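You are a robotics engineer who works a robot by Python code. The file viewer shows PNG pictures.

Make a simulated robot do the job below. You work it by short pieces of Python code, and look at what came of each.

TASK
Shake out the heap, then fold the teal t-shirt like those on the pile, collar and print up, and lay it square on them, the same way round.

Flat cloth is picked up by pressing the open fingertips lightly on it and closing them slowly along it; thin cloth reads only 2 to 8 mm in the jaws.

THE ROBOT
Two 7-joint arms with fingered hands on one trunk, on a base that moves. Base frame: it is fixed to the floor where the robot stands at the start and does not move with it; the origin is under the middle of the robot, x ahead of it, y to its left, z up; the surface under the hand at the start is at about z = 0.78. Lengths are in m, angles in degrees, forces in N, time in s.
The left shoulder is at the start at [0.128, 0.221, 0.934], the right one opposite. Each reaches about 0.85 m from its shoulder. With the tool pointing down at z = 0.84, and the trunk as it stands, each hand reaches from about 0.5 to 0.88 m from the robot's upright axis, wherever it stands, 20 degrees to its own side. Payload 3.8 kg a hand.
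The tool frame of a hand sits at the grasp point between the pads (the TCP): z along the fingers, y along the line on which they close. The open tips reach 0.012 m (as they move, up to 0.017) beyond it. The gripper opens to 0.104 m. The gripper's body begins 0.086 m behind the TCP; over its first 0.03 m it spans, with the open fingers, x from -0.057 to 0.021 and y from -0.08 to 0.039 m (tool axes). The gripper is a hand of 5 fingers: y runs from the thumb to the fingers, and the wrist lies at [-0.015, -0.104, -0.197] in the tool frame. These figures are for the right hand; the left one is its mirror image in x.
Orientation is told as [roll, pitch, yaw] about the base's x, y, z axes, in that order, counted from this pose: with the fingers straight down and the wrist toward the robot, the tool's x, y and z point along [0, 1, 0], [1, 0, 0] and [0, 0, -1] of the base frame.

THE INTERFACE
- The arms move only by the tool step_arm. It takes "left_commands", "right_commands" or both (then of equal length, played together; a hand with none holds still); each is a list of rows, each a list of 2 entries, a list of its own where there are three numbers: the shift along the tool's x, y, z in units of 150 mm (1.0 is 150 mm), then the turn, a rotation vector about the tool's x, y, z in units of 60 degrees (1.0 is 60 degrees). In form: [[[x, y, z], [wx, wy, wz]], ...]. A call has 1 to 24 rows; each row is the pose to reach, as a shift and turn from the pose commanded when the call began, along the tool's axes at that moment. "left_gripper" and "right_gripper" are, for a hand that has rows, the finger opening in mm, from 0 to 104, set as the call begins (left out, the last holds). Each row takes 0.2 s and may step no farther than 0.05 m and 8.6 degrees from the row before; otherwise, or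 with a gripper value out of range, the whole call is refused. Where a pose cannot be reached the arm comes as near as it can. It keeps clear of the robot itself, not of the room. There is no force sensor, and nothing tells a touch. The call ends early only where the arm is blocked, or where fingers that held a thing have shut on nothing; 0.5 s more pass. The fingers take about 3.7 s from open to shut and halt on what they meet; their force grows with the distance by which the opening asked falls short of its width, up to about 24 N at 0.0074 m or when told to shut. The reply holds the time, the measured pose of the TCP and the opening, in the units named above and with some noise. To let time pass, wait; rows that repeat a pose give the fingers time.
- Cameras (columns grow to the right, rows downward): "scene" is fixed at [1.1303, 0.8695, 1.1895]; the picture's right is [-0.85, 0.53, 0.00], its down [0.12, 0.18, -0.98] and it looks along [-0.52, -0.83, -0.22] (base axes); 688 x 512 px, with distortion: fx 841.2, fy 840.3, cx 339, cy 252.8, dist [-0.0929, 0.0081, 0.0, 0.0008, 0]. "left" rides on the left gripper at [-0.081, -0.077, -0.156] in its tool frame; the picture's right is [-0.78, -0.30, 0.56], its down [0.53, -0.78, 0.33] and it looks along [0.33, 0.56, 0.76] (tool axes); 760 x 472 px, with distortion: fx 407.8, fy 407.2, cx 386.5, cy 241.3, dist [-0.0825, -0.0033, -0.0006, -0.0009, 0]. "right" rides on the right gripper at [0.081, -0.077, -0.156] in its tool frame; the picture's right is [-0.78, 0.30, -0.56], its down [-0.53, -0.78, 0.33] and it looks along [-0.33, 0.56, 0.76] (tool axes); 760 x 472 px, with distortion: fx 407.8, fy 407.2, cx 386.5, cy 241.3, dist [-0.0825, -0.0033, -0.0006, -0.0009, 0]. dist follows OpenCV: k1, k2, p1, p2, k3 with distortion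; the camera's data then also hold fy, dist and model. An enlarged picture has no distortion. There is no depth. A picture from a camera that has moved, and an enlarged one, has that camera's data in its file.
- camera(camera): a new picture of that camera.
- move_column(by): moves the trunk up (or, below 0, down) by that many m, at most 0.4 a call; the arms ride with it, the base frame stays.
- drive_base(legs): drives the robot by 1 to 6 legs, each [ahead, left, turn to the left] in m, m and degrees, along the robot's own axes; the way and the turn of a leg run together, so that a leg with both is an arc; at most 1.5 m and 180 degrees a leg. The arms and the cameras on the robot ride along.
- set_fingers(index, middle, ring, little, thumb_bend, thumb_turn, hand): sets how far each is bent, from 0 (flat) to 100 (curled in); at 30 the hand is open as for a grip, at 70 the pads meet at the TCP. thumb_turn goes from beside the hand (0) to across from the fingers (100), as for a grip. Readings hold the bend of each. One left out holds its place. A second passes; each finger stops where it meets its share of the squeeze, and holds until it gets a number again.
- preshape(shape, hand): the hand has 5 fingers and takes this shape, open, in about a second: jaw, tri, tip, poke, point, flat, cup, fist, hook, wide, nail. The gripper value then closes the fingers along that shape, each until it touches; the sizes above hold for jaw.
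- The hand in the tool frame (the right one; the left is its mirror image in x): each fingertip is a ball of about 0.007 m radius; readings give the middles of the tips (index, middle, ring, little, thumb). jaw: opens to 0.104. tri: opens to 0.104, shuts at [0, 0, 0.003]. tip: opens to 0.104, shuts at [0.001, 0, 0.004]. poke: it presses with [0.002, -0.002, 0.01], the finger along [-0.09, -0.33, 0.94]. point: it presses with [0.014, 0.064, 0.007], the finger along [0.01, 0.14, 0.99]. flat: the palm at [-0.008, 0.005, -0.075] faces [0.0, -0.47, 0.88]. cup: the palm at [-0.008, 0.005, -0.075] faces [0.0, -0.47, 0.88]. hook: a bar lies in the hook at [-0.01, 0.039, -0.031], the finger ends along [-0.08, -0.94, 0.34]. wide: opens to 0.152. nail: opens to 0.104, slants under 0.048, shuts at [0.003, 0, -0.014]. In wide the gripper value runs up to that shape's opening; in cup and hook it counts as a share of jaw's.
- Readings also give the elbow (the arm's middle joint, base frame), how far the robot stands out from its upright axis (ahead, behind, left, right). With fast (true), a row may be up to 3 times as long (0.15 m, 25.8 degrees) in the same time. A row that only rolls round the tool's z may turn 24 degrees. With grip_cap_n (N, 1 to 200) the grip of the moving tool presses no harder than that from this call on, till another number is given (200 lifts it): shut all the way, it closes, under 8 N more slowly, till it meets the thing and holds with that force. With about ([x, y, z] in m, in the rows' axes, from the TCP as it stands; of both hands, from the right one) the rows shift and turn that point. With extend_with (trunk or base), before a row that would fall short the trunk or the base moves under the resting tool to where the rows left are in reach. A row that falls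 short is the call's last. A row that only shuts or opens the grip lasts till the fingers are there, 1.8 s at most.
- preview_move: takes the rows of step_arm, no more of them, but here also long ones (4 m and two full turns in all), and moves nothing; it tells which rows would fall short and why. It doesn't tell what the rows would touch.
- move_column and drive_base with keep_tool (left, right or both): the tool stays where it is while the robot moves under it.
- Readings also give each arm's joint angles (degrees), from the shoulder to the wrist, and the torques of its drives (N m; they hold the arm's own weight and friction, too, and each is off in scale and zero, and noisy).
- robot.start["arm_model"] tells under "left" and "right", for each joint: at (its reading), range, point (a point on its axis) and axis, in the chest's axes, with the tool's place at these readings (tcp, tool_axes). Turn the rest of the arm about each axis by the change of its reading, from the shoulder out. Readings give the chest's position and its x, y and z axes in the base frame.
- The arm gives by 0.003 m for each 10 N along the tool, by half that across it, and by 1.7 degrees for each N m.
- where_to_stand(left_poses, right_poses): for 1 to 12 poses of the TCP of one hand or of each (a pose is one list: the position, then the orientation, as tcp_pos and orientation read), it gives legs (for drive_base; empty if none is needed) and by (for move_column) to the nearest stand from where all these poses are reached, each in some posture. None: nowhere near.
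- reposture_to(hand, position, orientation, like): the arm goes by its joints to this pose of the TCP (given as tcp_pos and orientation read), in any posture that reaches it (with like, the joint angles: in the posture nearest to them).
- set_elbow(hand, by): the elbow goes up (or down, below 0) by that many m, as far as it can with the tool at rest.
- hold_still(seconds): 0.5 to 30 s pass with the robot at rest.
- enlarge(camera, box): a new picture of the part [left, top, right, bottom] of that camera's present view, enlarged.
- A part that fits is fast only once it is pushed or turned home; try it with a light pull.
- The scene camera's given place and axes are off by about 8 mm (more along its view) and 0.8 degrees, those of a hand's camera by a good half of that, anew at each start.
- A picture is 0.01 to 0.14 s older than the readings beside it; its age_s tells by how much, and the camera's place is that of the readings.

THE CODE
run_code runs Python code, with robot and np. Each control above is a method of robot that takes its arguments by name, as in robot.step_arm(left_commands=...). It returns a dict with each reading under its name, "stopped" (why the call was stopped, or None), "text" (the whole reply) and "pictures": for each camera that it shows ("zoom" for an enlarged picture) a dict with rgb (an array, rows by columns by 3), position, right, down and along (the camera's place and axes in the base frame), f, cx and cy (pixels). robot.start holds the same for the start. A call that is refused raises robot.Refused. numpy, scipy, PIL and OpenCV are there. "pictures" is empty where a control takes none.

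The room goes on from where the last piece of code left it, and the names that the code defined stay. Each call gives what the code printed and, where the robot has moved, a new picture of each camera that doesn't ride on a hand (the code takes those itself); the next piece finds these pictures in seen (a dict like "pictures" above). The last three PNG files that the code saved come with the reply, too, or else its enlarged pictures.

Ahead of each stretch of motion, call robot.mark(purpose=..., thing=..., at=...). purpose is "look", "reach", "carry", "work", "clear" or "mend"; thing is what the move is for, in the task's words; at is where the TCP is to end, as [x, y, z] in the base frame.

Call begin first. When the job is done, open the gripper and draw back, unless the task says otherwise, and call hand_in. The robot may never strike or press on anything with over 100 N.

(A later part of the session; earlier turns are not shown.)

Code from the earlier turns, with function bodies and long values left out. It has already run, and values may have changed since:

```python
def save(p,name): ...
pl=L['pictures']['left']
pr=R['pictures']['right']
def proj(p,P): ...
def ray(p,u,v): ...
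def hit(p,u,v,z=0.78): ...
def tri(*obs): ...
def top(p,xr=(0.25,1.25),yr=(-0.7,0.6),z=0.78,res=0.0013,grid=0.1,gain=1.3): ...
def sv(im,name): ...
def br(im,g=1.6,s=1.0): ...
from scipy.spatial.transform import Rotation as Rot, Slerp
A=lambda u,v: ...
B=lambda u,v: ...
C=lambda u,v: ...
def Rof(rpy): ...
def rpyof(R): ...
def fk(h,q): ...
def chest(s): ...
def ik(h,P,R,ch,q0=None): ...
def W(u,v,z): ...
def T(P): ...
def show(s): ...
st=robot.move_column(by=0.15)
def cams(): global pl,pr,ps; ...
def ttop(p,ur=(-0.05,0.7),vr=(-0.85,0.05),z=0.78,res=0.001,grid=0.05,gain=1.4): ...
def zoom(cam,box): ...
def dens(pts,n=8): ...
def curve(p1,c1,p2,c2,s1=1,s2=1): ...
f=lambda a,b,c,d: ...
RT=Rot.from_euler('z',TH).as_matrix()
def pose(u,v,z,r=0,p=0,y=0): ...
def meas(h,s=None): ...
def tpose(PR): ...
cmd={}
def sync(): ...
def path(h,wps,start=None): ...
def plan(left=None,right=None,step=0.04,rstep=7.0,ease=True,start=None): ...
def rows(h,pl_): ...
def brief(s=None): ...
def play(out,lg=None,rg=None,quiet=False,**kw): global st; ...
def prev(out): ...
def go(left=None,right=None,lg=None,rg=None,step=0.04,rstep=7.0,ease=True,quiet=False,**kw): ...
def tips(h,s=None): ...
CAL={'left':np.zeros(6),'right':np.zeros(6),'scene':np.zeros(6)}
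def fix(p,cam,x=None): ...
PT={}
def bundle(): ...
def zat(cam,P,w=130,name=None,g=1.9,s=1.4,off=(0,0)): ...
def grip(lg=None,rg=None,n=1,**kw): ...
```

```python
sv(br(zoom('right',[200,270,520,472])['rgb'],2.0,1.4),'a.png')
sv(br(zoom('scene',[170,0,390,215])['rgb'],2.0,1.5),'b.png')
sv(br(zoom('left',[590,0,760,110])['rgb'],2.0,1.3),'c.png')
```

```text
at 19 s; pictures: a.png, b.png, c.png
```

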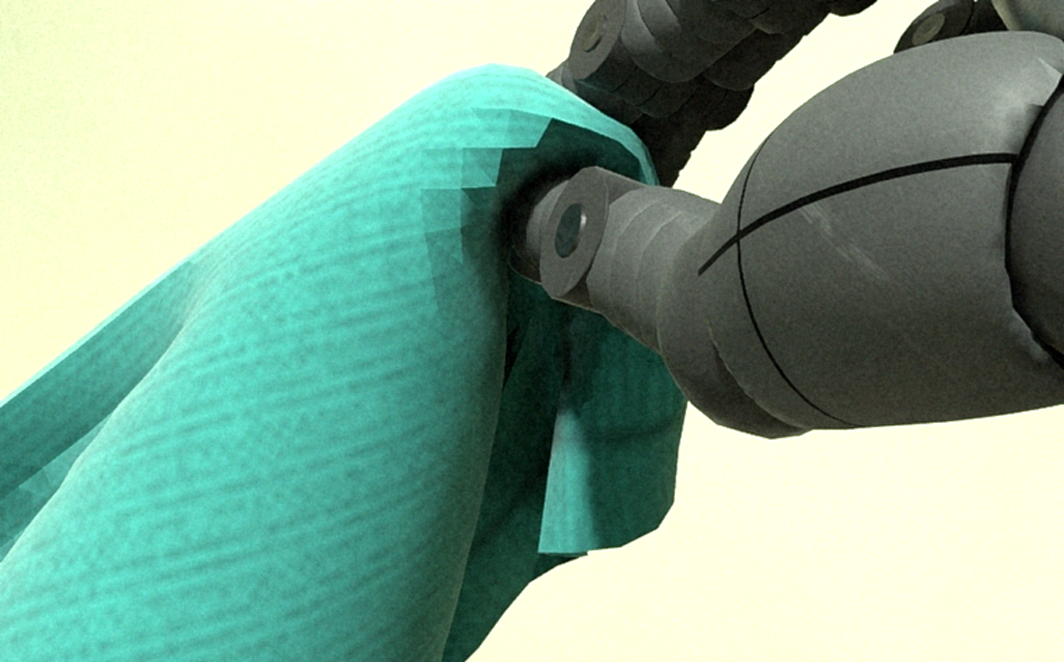

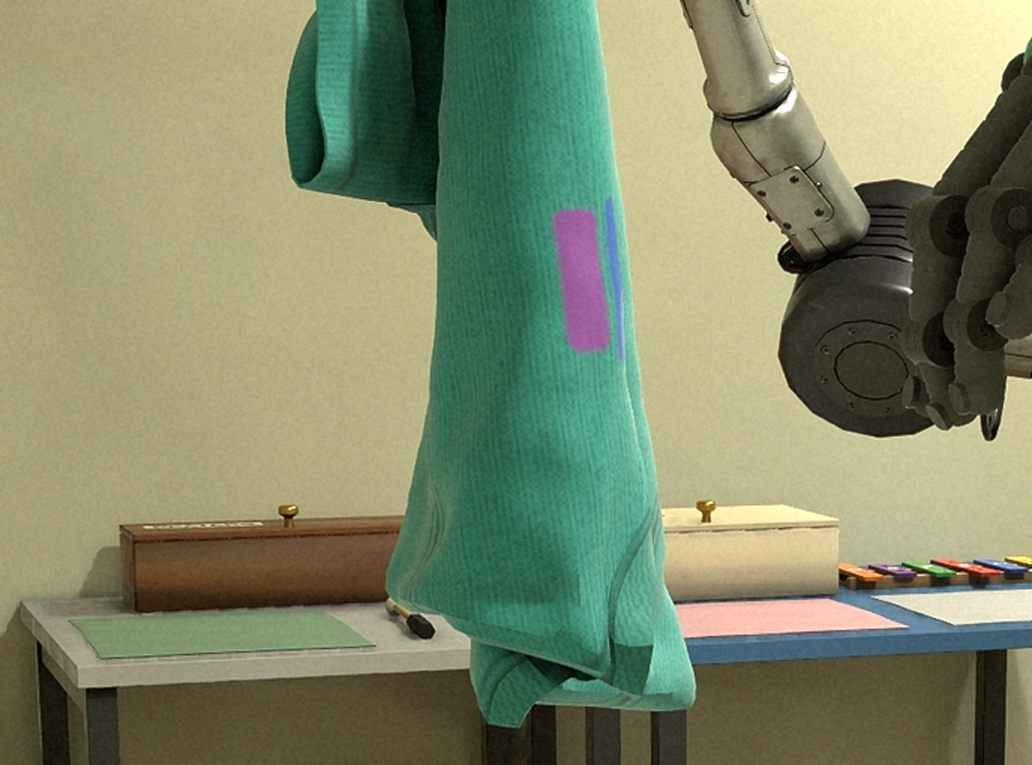

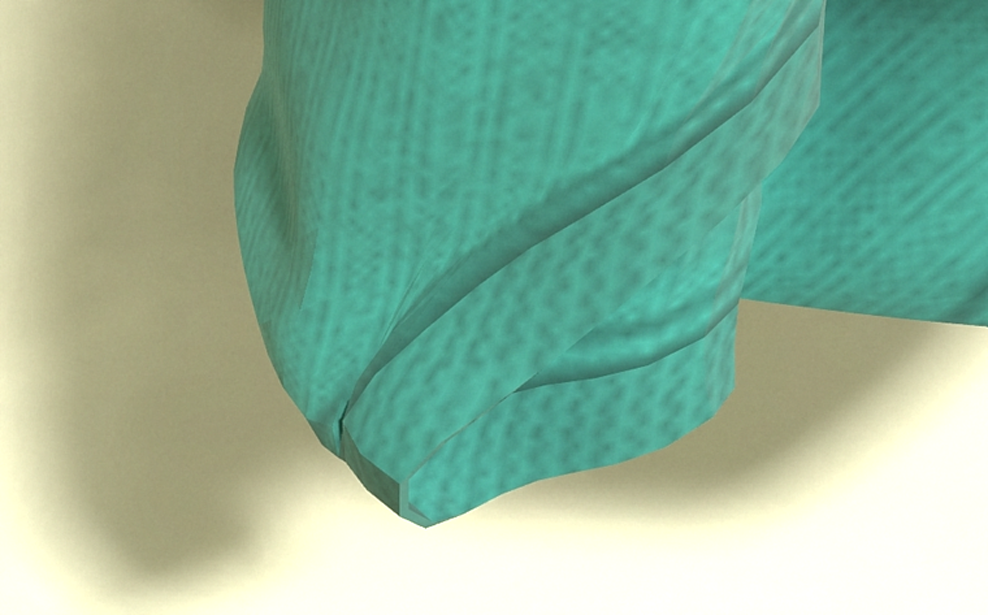

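```python
def axpose(u,v,z,zdir,ydir):
    zz=np.array(zdir,float); zz/=np.linalg.norm(zz); yy=np.array(ydir,float); yy-=zz*(yy@zz); yy/=np.linalg.norm(yy)
    return W(u,v,z), RT@np.array([np.cross(yy,zz),yy,zz]).T
def cup(h,u,v,z,a,dn=0,tw=0):
    a=np.radians(a); d=np.array([np.cos(a),np.sin(a),0]); s=np.array([-np.sin(a),np.cos(a),0])*(1 if h=='left' else -1)
    zz=d*np.cos(np.radians(dn))+np.array([0,0,-1])*np.sin(np.radians(dn)); up=d*np.sin(np.radians(dn))+np.array([0,0,1])*np.cos(np.radians(dn))
    return axpose(u,v,z,zz,s*np.cos(np.radians(tw))+up*np.sin(np.radians(tw)))
def chk(h,PR,ch=None,q0=None):
    if len(PR)!=2: PR=pose(*PR)
    ch=ch or chest(st)
    q,e,er=ik(h,*PR,ch,st[h+'_joint angles'] if q0 is None else q0); pts=ch[0]+fk(h,q)[2]@ch[1].T
    print(h,tpose(PR).round(2),'q',q.round().astype(int),'err %.3f %.1f'%(e,er),'elb',T(pts[3]).round(2),'wr',T(pts[5]).round(2)); return q
Lp=cup('left',0.12,-0.26,1.02,-55,dn=15)
Rp=pose(0.2,-0.42,1.33,0,-45,-5)
chk('left',Lp); chk('right',Rp)
o=plan(left=[Lp],right=[Rp]); print(len(o['left'])); prev(o)
```

```text
left [  0.12  -0.26   1.02 -75.     0.    35.  ] q [ 26  50 -26 138   9 -52 127] err 0.000 0.0 elb [-0.27  0.08  0.94] wr [-0.08 -0.16  1.06]
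right [  0.2   -0.42   1.33   0.   -45.    -5.  ] q [119  26 -65  95  33 -89  59] err 0.000 0.0 elb [-0.09 -0.68  1.22] wr [-0.01 -0.42  1.4 ]
12
every row is in reach
left fingertips at the last pose, as now bent (base frame): [[0.645, 0.105, 1.027], [0.645, 0.109, 1.01], [0.643, 0.117, 0.995], [0.632, 0.137, 0.985], [0.535, 0.065, 1.021]]
right fingertips at the last pose, as now bent (base frame): [[0.639, -0.082, 1.332], [0.635, -0.094, 1.331], [0.621, -0.111, 1.331], [0.609, -0.123, 1.341], [0.626, -0.082, 1.322]]
at 19 s; pictures: scene
```

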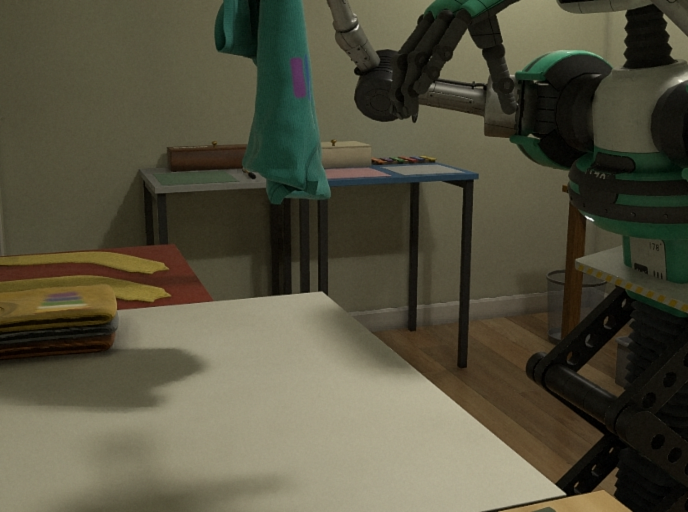

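```python
Lp=cup('left',0.17,-0.27,1.02,-50,dn=15)
Rp=pose(0.27,-0.42,1.34,0,-48,-8)
chk('left',Lp); chk('right',Rp)
robot.mark(purpose='reach',thing='shoulder of the teal t-shirt',at=W(0.25,-0.40,1.0).tolist())
go(left=[Lp],right=[Rp],lg=60)
cams(); save(pl,'l.png'); save(pr,'r.png'); sv(br(zoom('scene',[100,0,380,270])['rgb'],1.9,1.5),'c.png')
```

```text
left [  0.17  -0.27   1.02 -75.     0.    40.  ] q [ 36  42 -33 129   3 -57 128] err 0.000 0.0 elb [-0.23  0.04  0.92] wr [-0.03 -0.19  1.06]
right [  0.27  -0.42   1.34  -0.   -48.    -8.  ] q [116  18 -63  79  23 -81  55] err 0.000 0.0 elb [-0.07 -0.64  1.21] wr [ 0.05 -0.4   1.39]
t 22.2 stopped None trunk [-0.198, 0.258] base [0.0583, 0.1127, -13.2]
  left [  0.169  -0.27    1.021 -75.     -0.2    39.6  ] w 0.0607 q [46, 50, -44, 129, 3, -56, 139] elb [-0.21  0.07  0.96]
  right [  0.268  -0.42    1.342  -0.4   -48.     -7.5  ] w 0.0 q [118, 19, -66, 79, 25, -81, 56] elb [-0.08 -0.65  1.22]
at 23 s; pictures: scene, l.png, r.png, c.png
```

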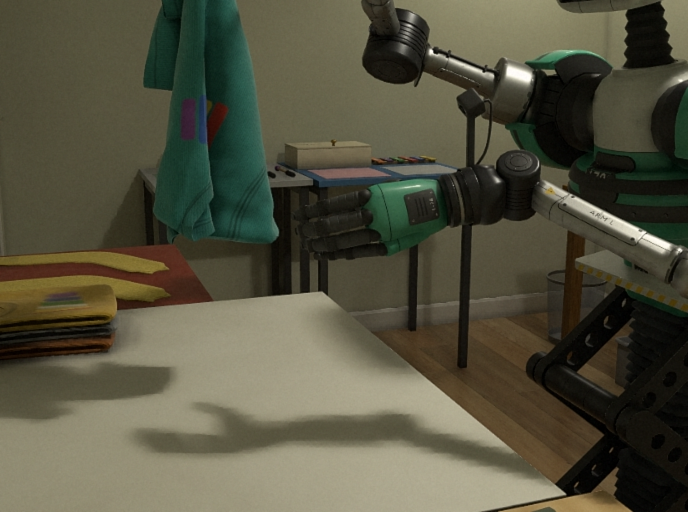

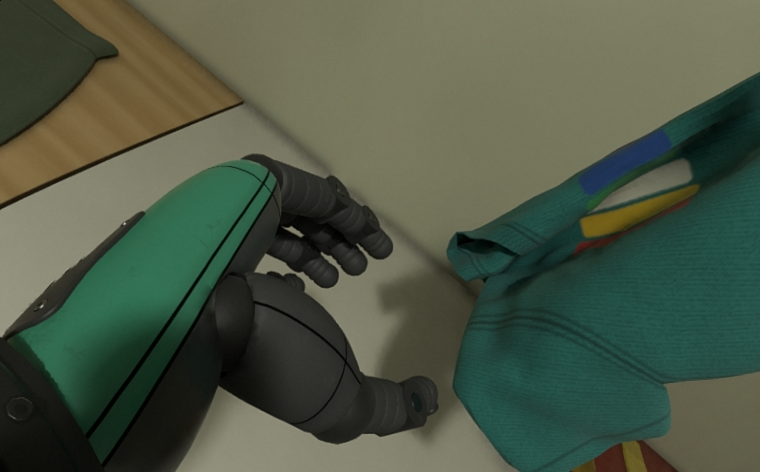

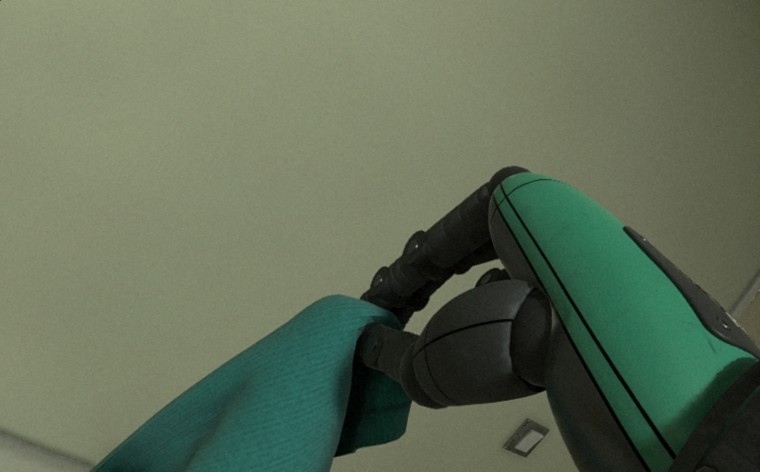

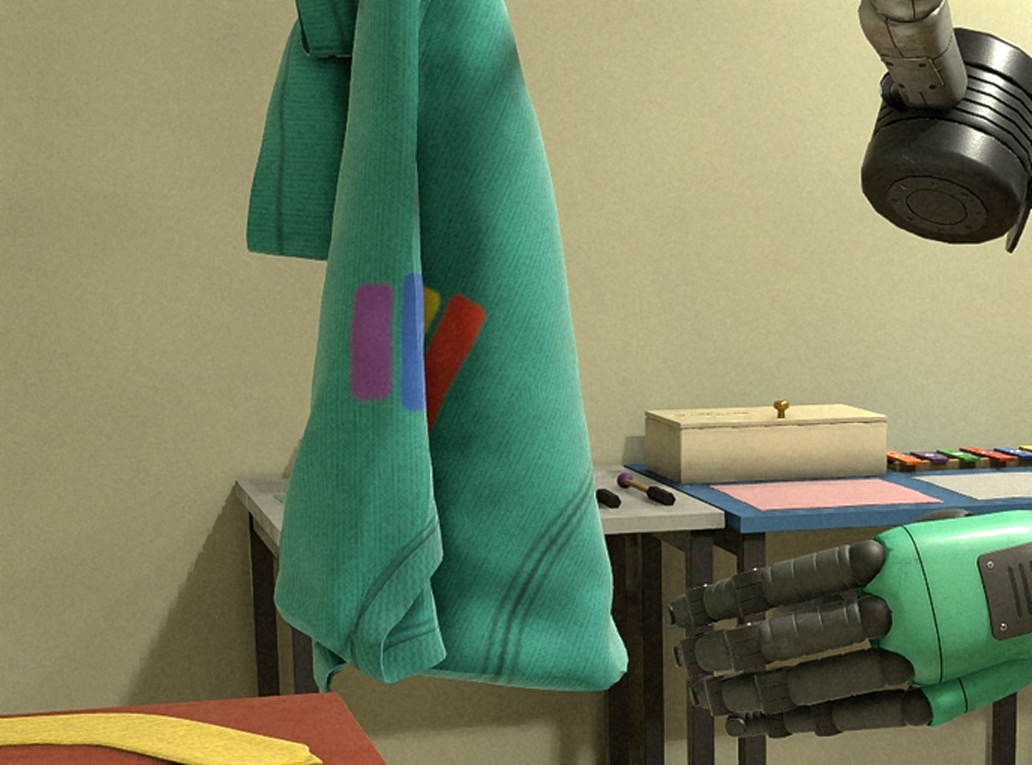

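```python
a=fix(zoom('left',[420,200,720,472]),'left'); sv(br(a['rgb'],2.0,1.6),'a.png')
b=fix(zoom('scene',[150,160,310,270]),'scene'); sv(br(b['rgb'],2.0,1.6),'b.png')
```

```text
at 24 s; pictures: a.png, b.png
```

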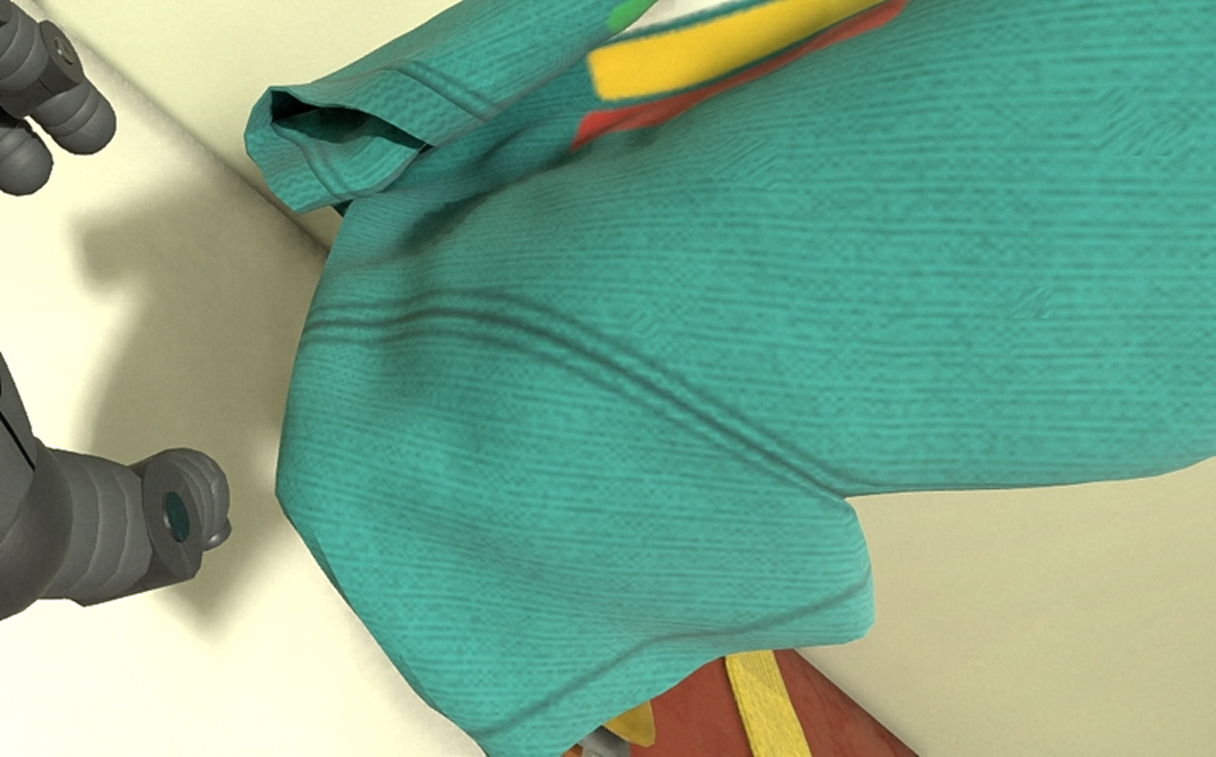

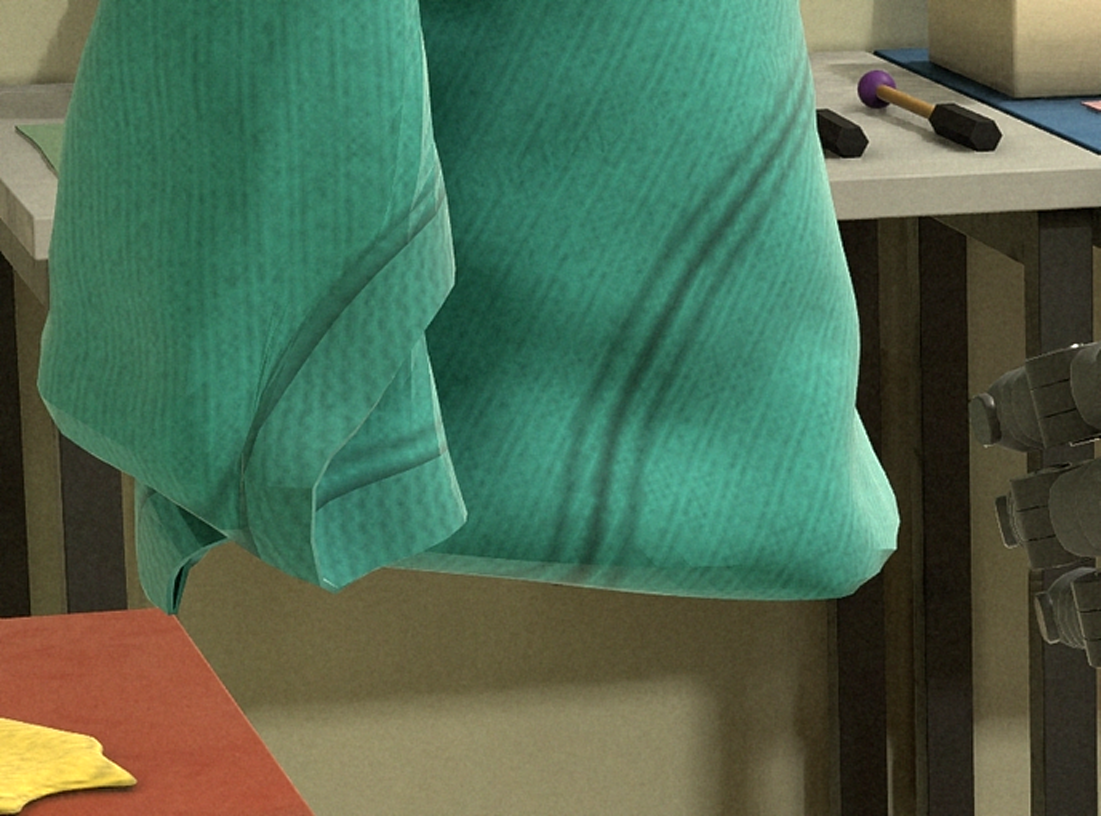

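```python
def t2(p1,uv1,p2,uv2,s1=1.6,s2=1.6):
    X,e=tri((p1,uv1[0]/s1,uv1[1]/s1),(p2,uv2[0]/s2,uv2[1]/s2)); return T(X),e[0]
print('shoulder',t2(a,(306,326),b,(592,570)))
print('sleeve bend',t2(a,(277,490),b,(850,595)))
print('collar corner',t2(a,(298,212),b,(466,518)),t2(a,(270,88),b,(318,487)),t2(a,(246,130),b,(335,592)))
curve(a,[(310,325),(380,322),(450,313),(530,328),(600,360),(700,415)],b,[(592,570),(606,480),(622,400),(665,295),(720,215),(800,110)],1.6,1.6)
print('bottom edge'); curve(a,[(350,205),(330,255),(306,326),(285,410),(277,490)],b,[(300,560),(400,567),(592,583),(750,598),(850,595)],1.6,1.6)
print(T(pl['position']),proj(a,tips('left'))*1.6, proj(b,tips('left'))*1.6)
```

```text
shoulder (array([ 0.2586, -0.3455,  0.9905]), np.float64(0.0009))
sleeve bend (array([ 0.2097, -0.3514,  0.9803]), np.float64(0.0005))
collar corner (array([ 0.2837, -0.3271,  1.0043]), np.float64(0.0004)) (array([ 0.3127, -0.301 ,  1.016 ]), np.float64(0.0002)) (array([ 0.3105, -0.3053,  0.9988]), np.float64(0.0018))
(310, 325) [596. 548.] [ 0.2574 -0.3454  0.9936] 0.0001
(380, 322) [616. 430.] [ 0.2514 -0.3533  1.0128] 0.0002
(450, 313) [660. 308.] [ 0.2423 -0.3566  1.0335] 0.0002
(530, 328) [730. 202.] [ 0.228  -0.3621  1.0512] 0.0
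(600, 360) [780. 136.] [ 0.2168 -0.3701  1.0616] 0.0
(700, 415) [800. 110.] [ 0.2094 -0.3883  1.067 ] 0.0032
bottom edge
(350, 205) [300. 560.] [ 0.3107 -0.3474  0.9992] 0.005
(330, 255) [350. 564.] [ 0.2994 -0.3522  0.9921] 0.0002
(306, 326) [544. 579.] [ 0.2657 -0.3494  0.9874] 0.0004
(285, 410) [730. 596.] [ 0.2328 -0.3483  0.9829] 0.0002
(277, 490) [850. 595.] [ 0.2097 -0.3514  0.9803] 0.0005
[ 0.0258 -0.2203  1.1387] [[  78.0838  151.0973]
 [  12.0661  192.4586]
 [ -52.0908  221.9883]
 [-137.5088  248.9361]
 [ 167.2324  521.1843]] [[1048.6496  438.3042]
 [1076.8905  543.851 ]
 [1112.6059  635.055 ]
 [1196.5637  711.3293]
 [1307.3427  411.1389]]
at 24 s; pictures: none, as the robot has not moved
```

```python
Rw=[(0.30,-0.33,1.22,0,-42,-30),(0.27,-0.35,1.12,0,-35,-38),(0.19,-0.46,0.97,0,-22,-40),(0.09,-0.60,0.84,0,-10,-40)]
q=None
for w in Rw: q=chk('right',w,q0=q)
Lw=[cup('left',0.13,-0.17,1.02,-50,dn=28,tw=12),cup('left',0.12,-0.12,1.02,-50,dn=42,tw=22),pose(0.13,-0.13,1.02,-22,0,10),pose(0.16,-0.18,1.0,0,0,0)]
q=None
for w in Lw: q=chk('left',w,q0=q)
o=plan(left=Lw,right=Rw,step=0.035); print(len(o['left'])); prev(o)
```

```text
right [  0.3   -0.33   1.22   0.   -42.   -30.  ] q [115 -12 -77  43  15 -91  73] err 0.000 0.0 elb [-0.08 -0.49  1.2 ] wr [ 0.11 -0.24  1.3 ]
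right [  0.27  -0.35   1.12  -0.   -35.   -38.  ] q [ 106   -7  -79   56   15 -105   82] err 0.000 0.0 elb [-0.06 -0.52  1.15] wr [ 0.1  -0.24  1.22]
right [  0.19  -0.46   0.97  -0.   -22.   -40.  ] q [  94   24  -84   98   27 -113   99] err 0.000 0.0 elb [-0.07 -0.67  1.09] wr [ 0.05 -0.36  1.11]
right [  0.09  -0.6    0.84   0.   -10.   -40.  ] q [ 81  58 -89 125  29 -98 107] err 0.000 0.0 elb [-0.18 -0.81  1.06] wr [-0.02 -0.52  1.02]
left [  0.13  -0.17   1.02 -61.47 -10.58  34.3 ] q [ 29  78 -24 136  18 -42 128] err 0.000 0.0 elb [-0.3   0.14  1.06] wr [-0.07 -0.09  1.08]
left [  0.12  -0.12   1.02 -45.84 -16.16  24.87] q [ 28  97 -21 134  34 -31 113] err 0.000 0.0 elb [-0.33  0.15  1.15] wr [-0.07 -0.04  1.11]
left [  0.13  -0.13   1.02 -22.     0.    10.  ] q [-11 122  23 117  96 -37  65] err 0.000 0.0 elb [-0.27  0.1   1.26] wr [ 0.01 -0.06  1.2 ]
left [ 0.16 -0.18  1.    0.    0.    0.  ] q [-26 142  36 108  92 -45  62] err 0.000 0.0 elb [-0.19  0.03  1.3 ] wr [ 0.06 -0.16  1.2 ]
22
every row is in reach
left fingertips at the last pose, as now bent (base frame): [[0.682, 0.142, 0.998], [0.686, 0.158, 0.998], [0.69, 0.174, 1.002], [0.692, 0.189, 1.013], [0.61, 0.166, 0.999]]
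right fingertips at the last pose, as now bent (base frame): [[0.489, -0.237, 0.838], [0.478, -0.244, 0.837], [0.458, -0.251, 0.841], [0.445, -0.259, 0.854], [0.475, -0.227, 0.838]]
at 24 s; pictures: scene
```

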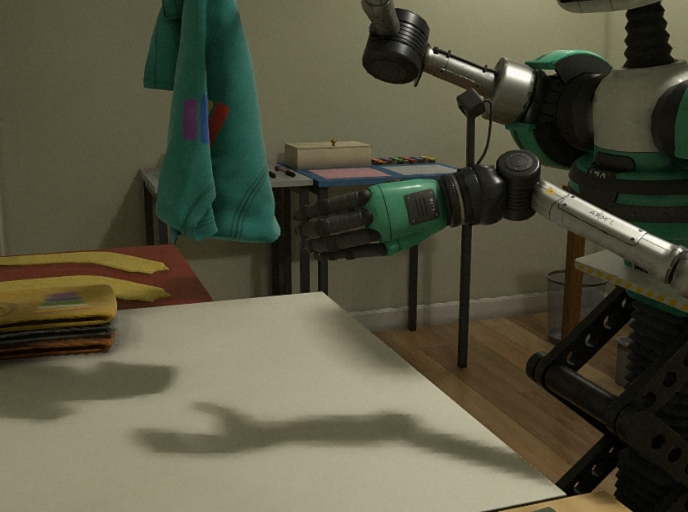

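```python
Rw=[(0.30,-0.35,1.22,0,-40,-25),(0.275,-0.37,1.11,0,-30,-32),(0.20,-0.47,0.965,0,-18,-33),(0.10,-0.60,0.84,0,-8,-33)]
L0=cmd['left']; L1=pose(0.15,-0.15,1.0,0,0,0); sl=Slerp([0,1],Rot.from_matrix([L0[1],L1[1]]))
Lw=[(W(0.14,-0.15,1.02),sl(0.3).as_matrix()),(W(0.14,-0.11,1.02),sl(0.5).as_matrix()),(W(0.145,-0.12,1.01),sl(0.75).as_matrix()),L1]
o=plan(left=Lw,right=Rw,step=0.04); print(len(o['left'])); r=prev(o)
if 'every row' in r['text']:
    robot.mark(purpose='work',thing='spread the teal t-shirt print up to reach both shoulders',at=W(0.10,-0.60,0.84).tolist())
    play(o)
    cams(); save(pl,'l.png'); save(pr,'r.png'); sv(ttop(fix(pl,'left'),z=0.79),'c.png')
```

```text
17
every row is in reach
left fingertips at the last pose, as now bent (base frame): [[0.679, 0.173, 0.998], [0.683, 0.19, 0.998], [0.688, 0.205, 1.002], [0.689, 0.22, 1.013], [0.608, 0.197, 0.999]]
right fingertips at the last pose, as now bent (base frame): [[0.499, -0.238, 0.838], [0.489, -0.246, 0.837], [0.47, -0.256, 0.841], [0.458, -0.266, 0.854], [0.483, -0.23, 0.838]]
t 27.5 stopped None trunk [-0.198, 0.258] base [0.0583, 0.1127, -13.2]
  left [ 0.149 -0.15   1.001  0.1   -0.1    0.1  ] w 0.0607 q [80, 54, -52, 111, 57, -89, 46] elb [-0.16  0.08  1.07]
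  right [  0.098  -0.6     0.842  -0.1    -8.    -33.   ] w 0.0 q [86, 61, -92, 125, 32, -90, 101] elb [-0.18 -0.82  1.08]
at 28 s; pictures: scene, l.png, r.png, c.png
```

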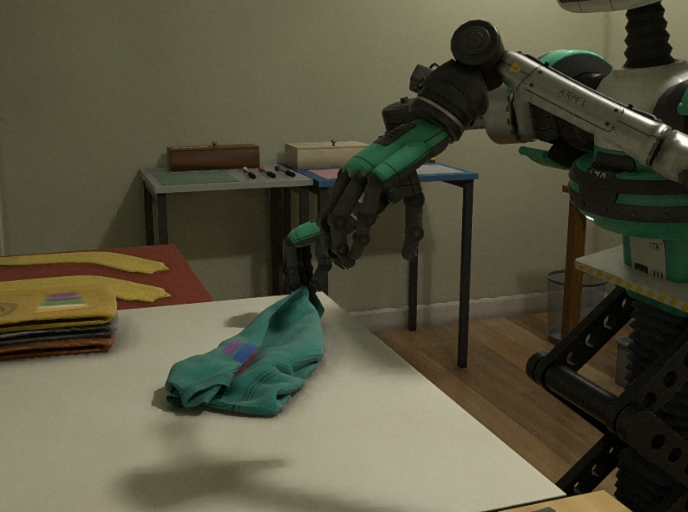

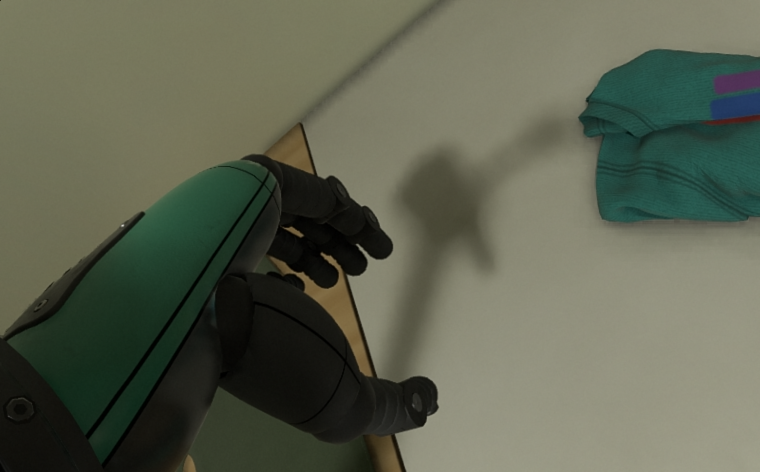

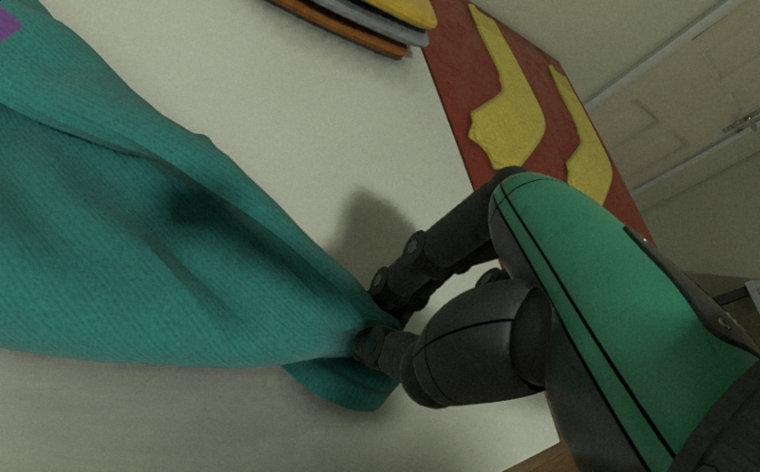

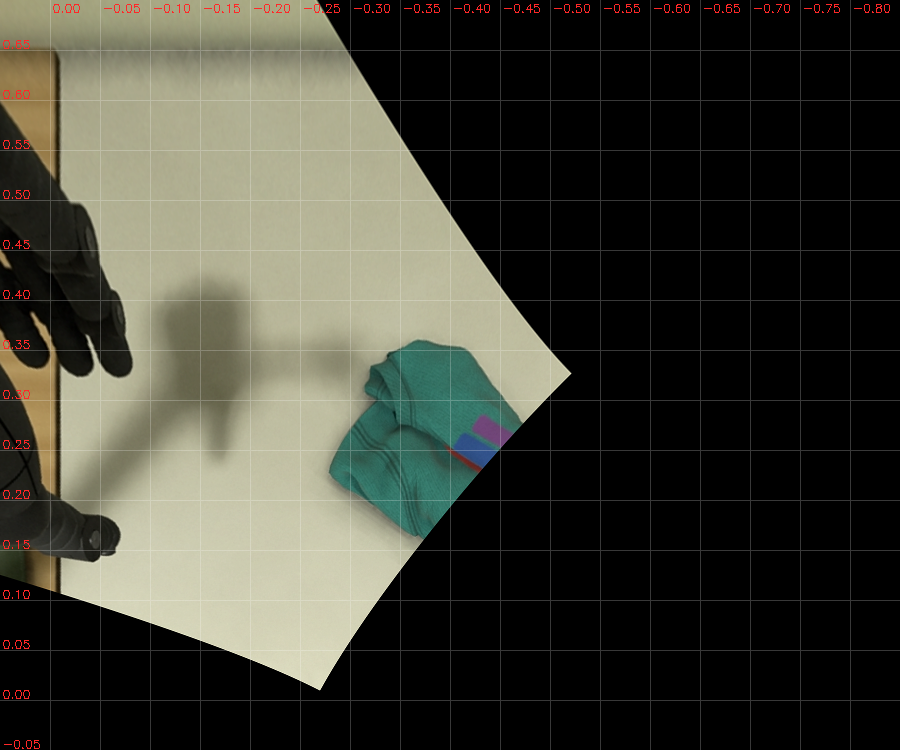

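```python
robot.mark(purpose='reach',thing='shoulders of the teal t-shirt',at=W(0.345,-0.38,0.80).tolist())
grip(rg=45,quiet=True)
go(right=[(0.11,-0.60,0.90,0,-5,-25),(0.20,-0.55,0.97,0,0,0),(0.28,-0.48,0.96,0,0,15)],left=[(0.16,-0.16,0.99,0,0,3),(0.19,-0.19,0.97,0,0,10),(0.215,-0.21,0.95,0,0,15)],lg=50)
cams(); save(pl,'l.png')
a=zat('left',W(0.29,-0.34,0.8),150,'a.png',s=1.6); b=zat('right',W(0.30,-0.35,0.8),150,'b.png',s=1.6); c=zat('scene',W(0.28,-0.34,0.8),80,'c.png',s=1.6)
```

```text
t 31.2 stopped None trunk [-0.198, 0.258] base [0.0583, 0.1127, -13.2]
  left [ 0.214 -0.21   0.952  0.    -0.3   14.9  ] w 0.049 q [81, 35, -61, 94, 41, -92, 61] elb [-0.1   0.01  1.05]
  right [ 0.278 -0.48   0.962 -0.1    0.2   15.   ] w 0.0446 q [98, 32, -80, 73, 70, -65, 28] elb [-0.08 -0.71  1.12]
at 31 s; pictures: scene, a.png, b.png, c.png
```

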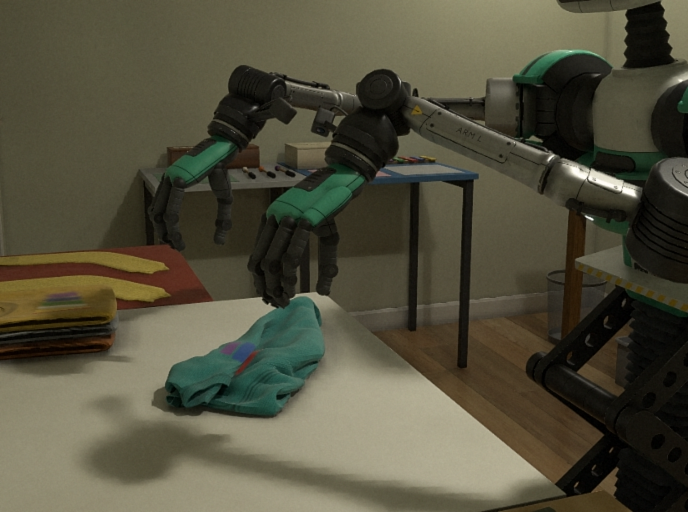

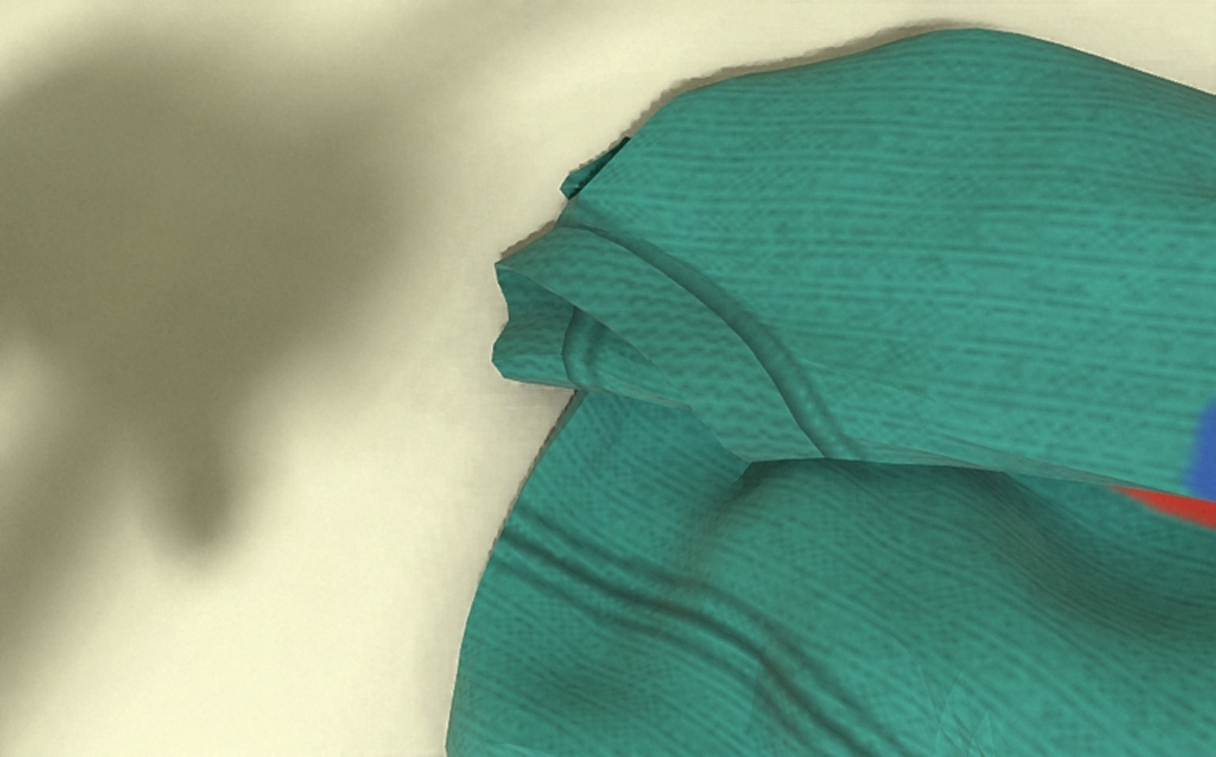

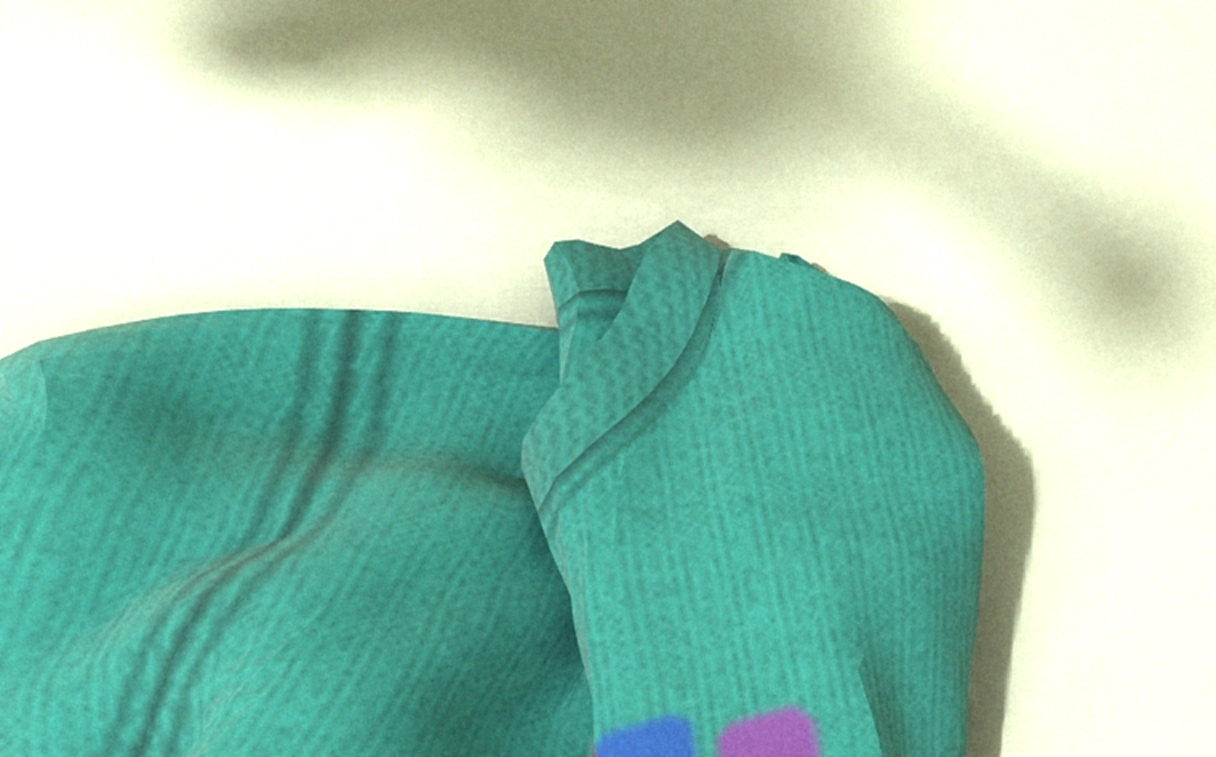

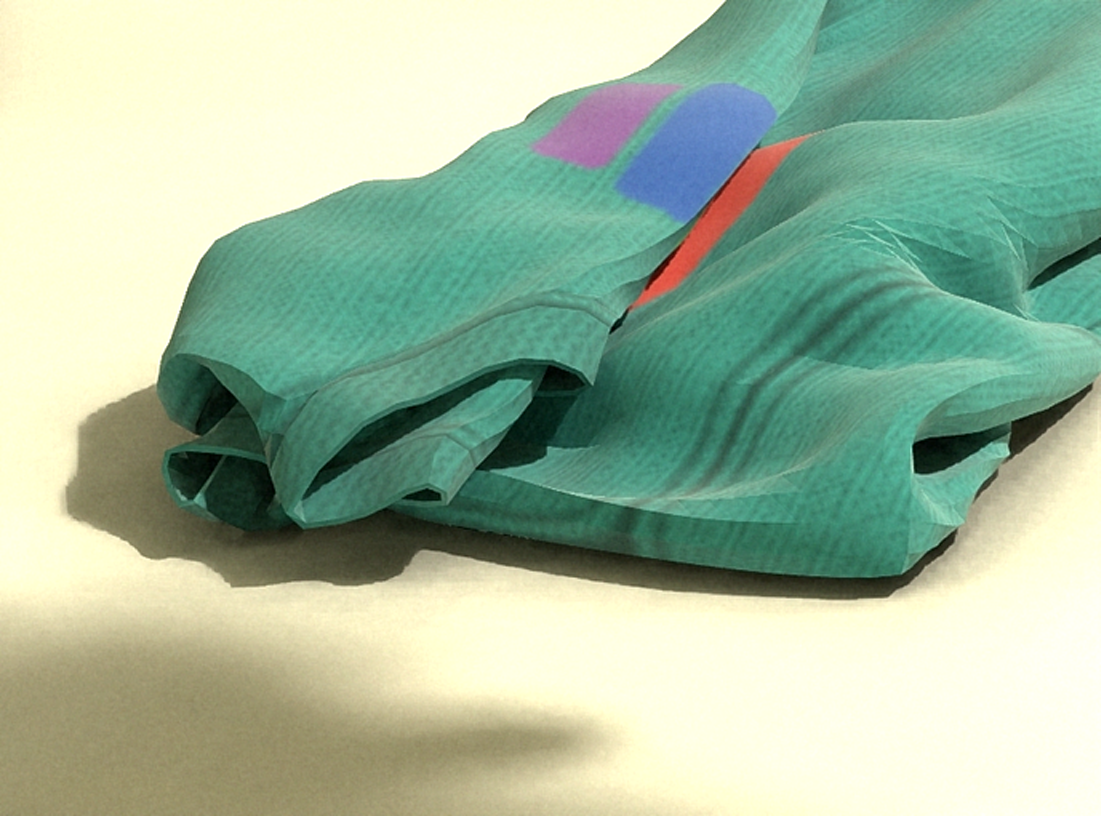

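```python
def unfix(p,cam):
    x=CAL[cam]; M2=np.array([p['right'],p['down'],p['along']]).T; M=M2@Rot.from_rotvec(x[3:]).as_matrix().T
    q=dict(p); q['position']=p['position']-M@x[:3]; q['right'],q['down'],q['along']=M.T; return q
ra,rb,rc=unfix(a,'left'),unfix(b,'right'),unfix(c,'scene')
def add(n,A=None,B=None,C=None,s=1.6):
    PT[n]=[(cam,p,uv,s) for cam,p,uv in (('left',ra,A),('right',rb,B),('scene',rc,C)) if uv]
add('collarL',(497,264),(678,221),(300,522))
add('collarB',(494,358),(556,241),(440,497))
add('wrsh',(503,538),(352,312),(636,515))
add('slv',(562,187),(783,255),None)
add('collarF',(748,463),(523,470),(590,385))
add('purple',None,(720,738),(605,167))
add('blue',(1185,490),(598,748),(688,220))
bundle()
a,b,c=fix(ra,'left'),fix(rb,'right'),fix(rc,'scene')
print('wl top edge'); curve(b,[(728,252),(780,258),(840,280),(890,305),(940,380),(980,455)],a,[(570,205),(620,150),(680,95),(800,65),(960,28),(1020,38)],1.6,1.6)
print('wl top edge sc'); curve(b,[(728,252),(780,258),(840,280),(890,305),(940,380),(980,455)],c,[(275,400),(235,370),(190,355),(162,360),(185,300),(215,242)],1.6,1.6)
print('wr top edge'); curve(b,[(550,325),(450,315),(352,311),(200,313),(45,342)],c,[(420,480),(520,500),(636,515),(800,522),(905,520)],1.6,1.6)
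print('wr seam'); curve(b,[(352,315),(340,420),(315,490),(280,545),(200,610)],c,[(636,515),(680,490),(720,420),(760,372),(830,320),(900,290)],1.6,1.6)
```

```text
left [ 0.0063 -0.0037 -0.0021] [ 0.0968  0.0409 -0.4948]
right [ 0.0004 -0.0023  0.0004] [ 0.0456 -0.1146  0.0776]
scene [ 0.0008 -0.0012 -0.0049] [0.1001 0.3041 0.0332]
rms 0.4394534676565145 1.6628761591530996
spike [ 0.1909 -0.3686  0.8511]
spike2 [ 0.1869 -0.3674  0.8434]
low [ 0.1636 -0.4118  0.7936]
sleeve [ 0.2834 -0.3171  0.8015]
stitchA [ 0.185  -0.3674  0.842 ]
corner [ 0.0034 -0.0071  0.7759]
red1 [ 0.4268 -0.6213  0.8419]
red2 [ 0.5071 -0.6136  0.843 ]
lt1 [ 0.0612 -0.2435  0.7841]
lt2 [ 0.0839 -0.2164  0.7848]
collarL [ 0.3316 -0.3216  0.7923]
collarB [ 0.308  -0.3142  0.797 ]
wrsh [ 0.2726 -0.3047  0.7919]
slv [ 0.3492 -0.3383  0.7828]
collarF [ 0.271  -0.3479  0.7997]
purple [ 0.2543 -0.412   0.8194]
blue [ 0.2425 -0.3965  0.8123]
wl top edge
(728, 252) [800.  65.] [ 0.2874 -0.3613  0.8967] 0.0001
(780, 258) [595. 178.] [ 0.339  -0.3431  0.8004] 0.0
(840, 280) [635. 136.] [ 0.3483 -0.3531  0.7947] 0.0
(890, 305) [650. 122.] [ 0.3657 -0.3598  0.7694] 0.0
(940, 380) [840.  56.] [ 0.3401 -0.3861  0.8096] 0.0003
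(980, 455) [975.  30.] [ 0.3328 -0.4041  0.8125] 0.0
wl top edge sc
(728, 252) [275. 400.] [ 0.3298 -0.3382  0.8081] 0.0017
(780, 258) [250. 381.] [ 0.3345 -0.3454  0.8101] 0.0002
(840, 280) [212. 362.] [ 0.3401 -0.3563  0.8105] 0.0001
(890, 305) [176. 358.] [ 0.3454 -0.3665  0.8084] 0.0001
(940, 380) [169. 359.] [ 0.3445 -0.3851  0.8012] 0.0001
(980, 455) [172. 358.] [ 0.3417 -0.4032  0.7942] 0.0
wr top edge
(550, 325) [482. 492.] [ 0.2967 -0.3263  0.7913] 0.0002
(450, 315) [564. 506.] [ 0.2844 -0.3145  0.7918] 0.0003
(352, 311) [636. 515.] [ 0.2729 -0.3048  0.7922] 0.0001
(200, 313) [759. 520.] [ 0.254  -0.2923  0.7937] 0.0005
(45, 342) [879. 520.] [ 0.2342 -0.2844  0.7941] 0.0005
wr seam
(352, 315) [642. 512.] [ 0.2721 -0.3055  0.7925] 0.0001
(340, 420) [710. 438.] [ 0.2556 -0.3224  0.7979] 0.0001
(315, 490) [760. 372.] [ 0.2432 -0.3326  0.8052] 0.0003
(280, 545) [812. 333.] [ 0.2323 -0.3383  0.8094] 0.0001
(200, 610) [882. 298.] [ 0.2177 -0.3411  0.8135] 0.0004
at 31 s; pictures: none, as the robot has not moved
```

```python
yw=42; d=np.array([np.cos(np.radians(yw)),np.sin(np.radians(yw))]); g=np.array([0.2729,-0.3055])-0.009*d
Lw=[(g[0]-0.012,g[1]+0.03,0.88,0,0,32),(g[0],g[1],0.825,0,0,yw),(g[0],g[1],0.795,0,0,yw)]
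Rw=[(0.275,-0.57,0.985,0,0,15),(0.27,-0.61,1.0,0,0,15),(0.27,-0.615,1.0,0,0,15)]
o=plan(left=Lw,right=Rw,step=0.03); r=prev(o)
if 'every row' in r['text']:
    robot.mark(purpose='reach',thing='near shoulder of the teal t-shirt',at=W(g[0],g[1],0.791).tolist())
    play(o,lg=38); print(st['left_joint torques'],st['left_fingertips'])
    cams(); a=zat('left',cmd['left'][0],120,'a.png',s=1.5); c=zat('scene',cmd['left'][0],58,'c.png',s=1.6)
    print(proj(c,tips('left'))*1.6,proj(a,tips('left'))*1.5)
```

```text
every row is in reach
left fingertips at the last pose, as now bent (base frame): [[0.751, 0.014, 0.793], [0.743, 0.029, 0.793], [0.736, 0.043, 0.797], [0.729, 0.058, 0.809], [0.691, -0.011, 0.794]]
right fingertips at the last pose, as now bent (base frame): [[0.681, -0.285, 0.998], [0.68, -0.302, 0.998], [0.682, -0.319, 1.002], [0.684, -0.334, 1.014], [0.62, -0.293, 0.999]]
t 33.3 stopped None trunk [-0.198, 0.258] base [0.0583, 0.1127, -13.2]
  left [ 0.265 -0.312  0.797  0.1   -0.2   41.7  ] w 0.0375 q [78, 1, -70, 50, 24, -87, 88] elb [-0.07 -0.16  1.01]
  right [ 0.269 -0.616  1.002  0.     0.2   15.   ] w 0.0446 q [100, 48, -76, 74, 79, -68, 13] elb [-0.13 -0.78  1.13]
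[16.87, -1.27, 4.4, 1.82, -0.79, 0.22, -0.01] [[-0.0067, 0.0256, 0.0051], [0.0112, 0.0257, 0.0036], [0.0273, 0.0269, -0.0004], [0.0426, 0.0295, -0.0119], [-0.0001, -0.0274, 0.0024]]
[[407.4273 488.7149]
 [519.2159 505.2493]
 [615.9104 503.8483]
 [701.6115 448.9301]
 [686.018  343.6416]] [[570.392  131.3188]
 [438.3047 207.8529]
 [306.7999 260.0386]
 [132.8484 282.5574]
 [656.0545 625.9594]]
at 33 s; pictures: scene, a.png, c.png
```

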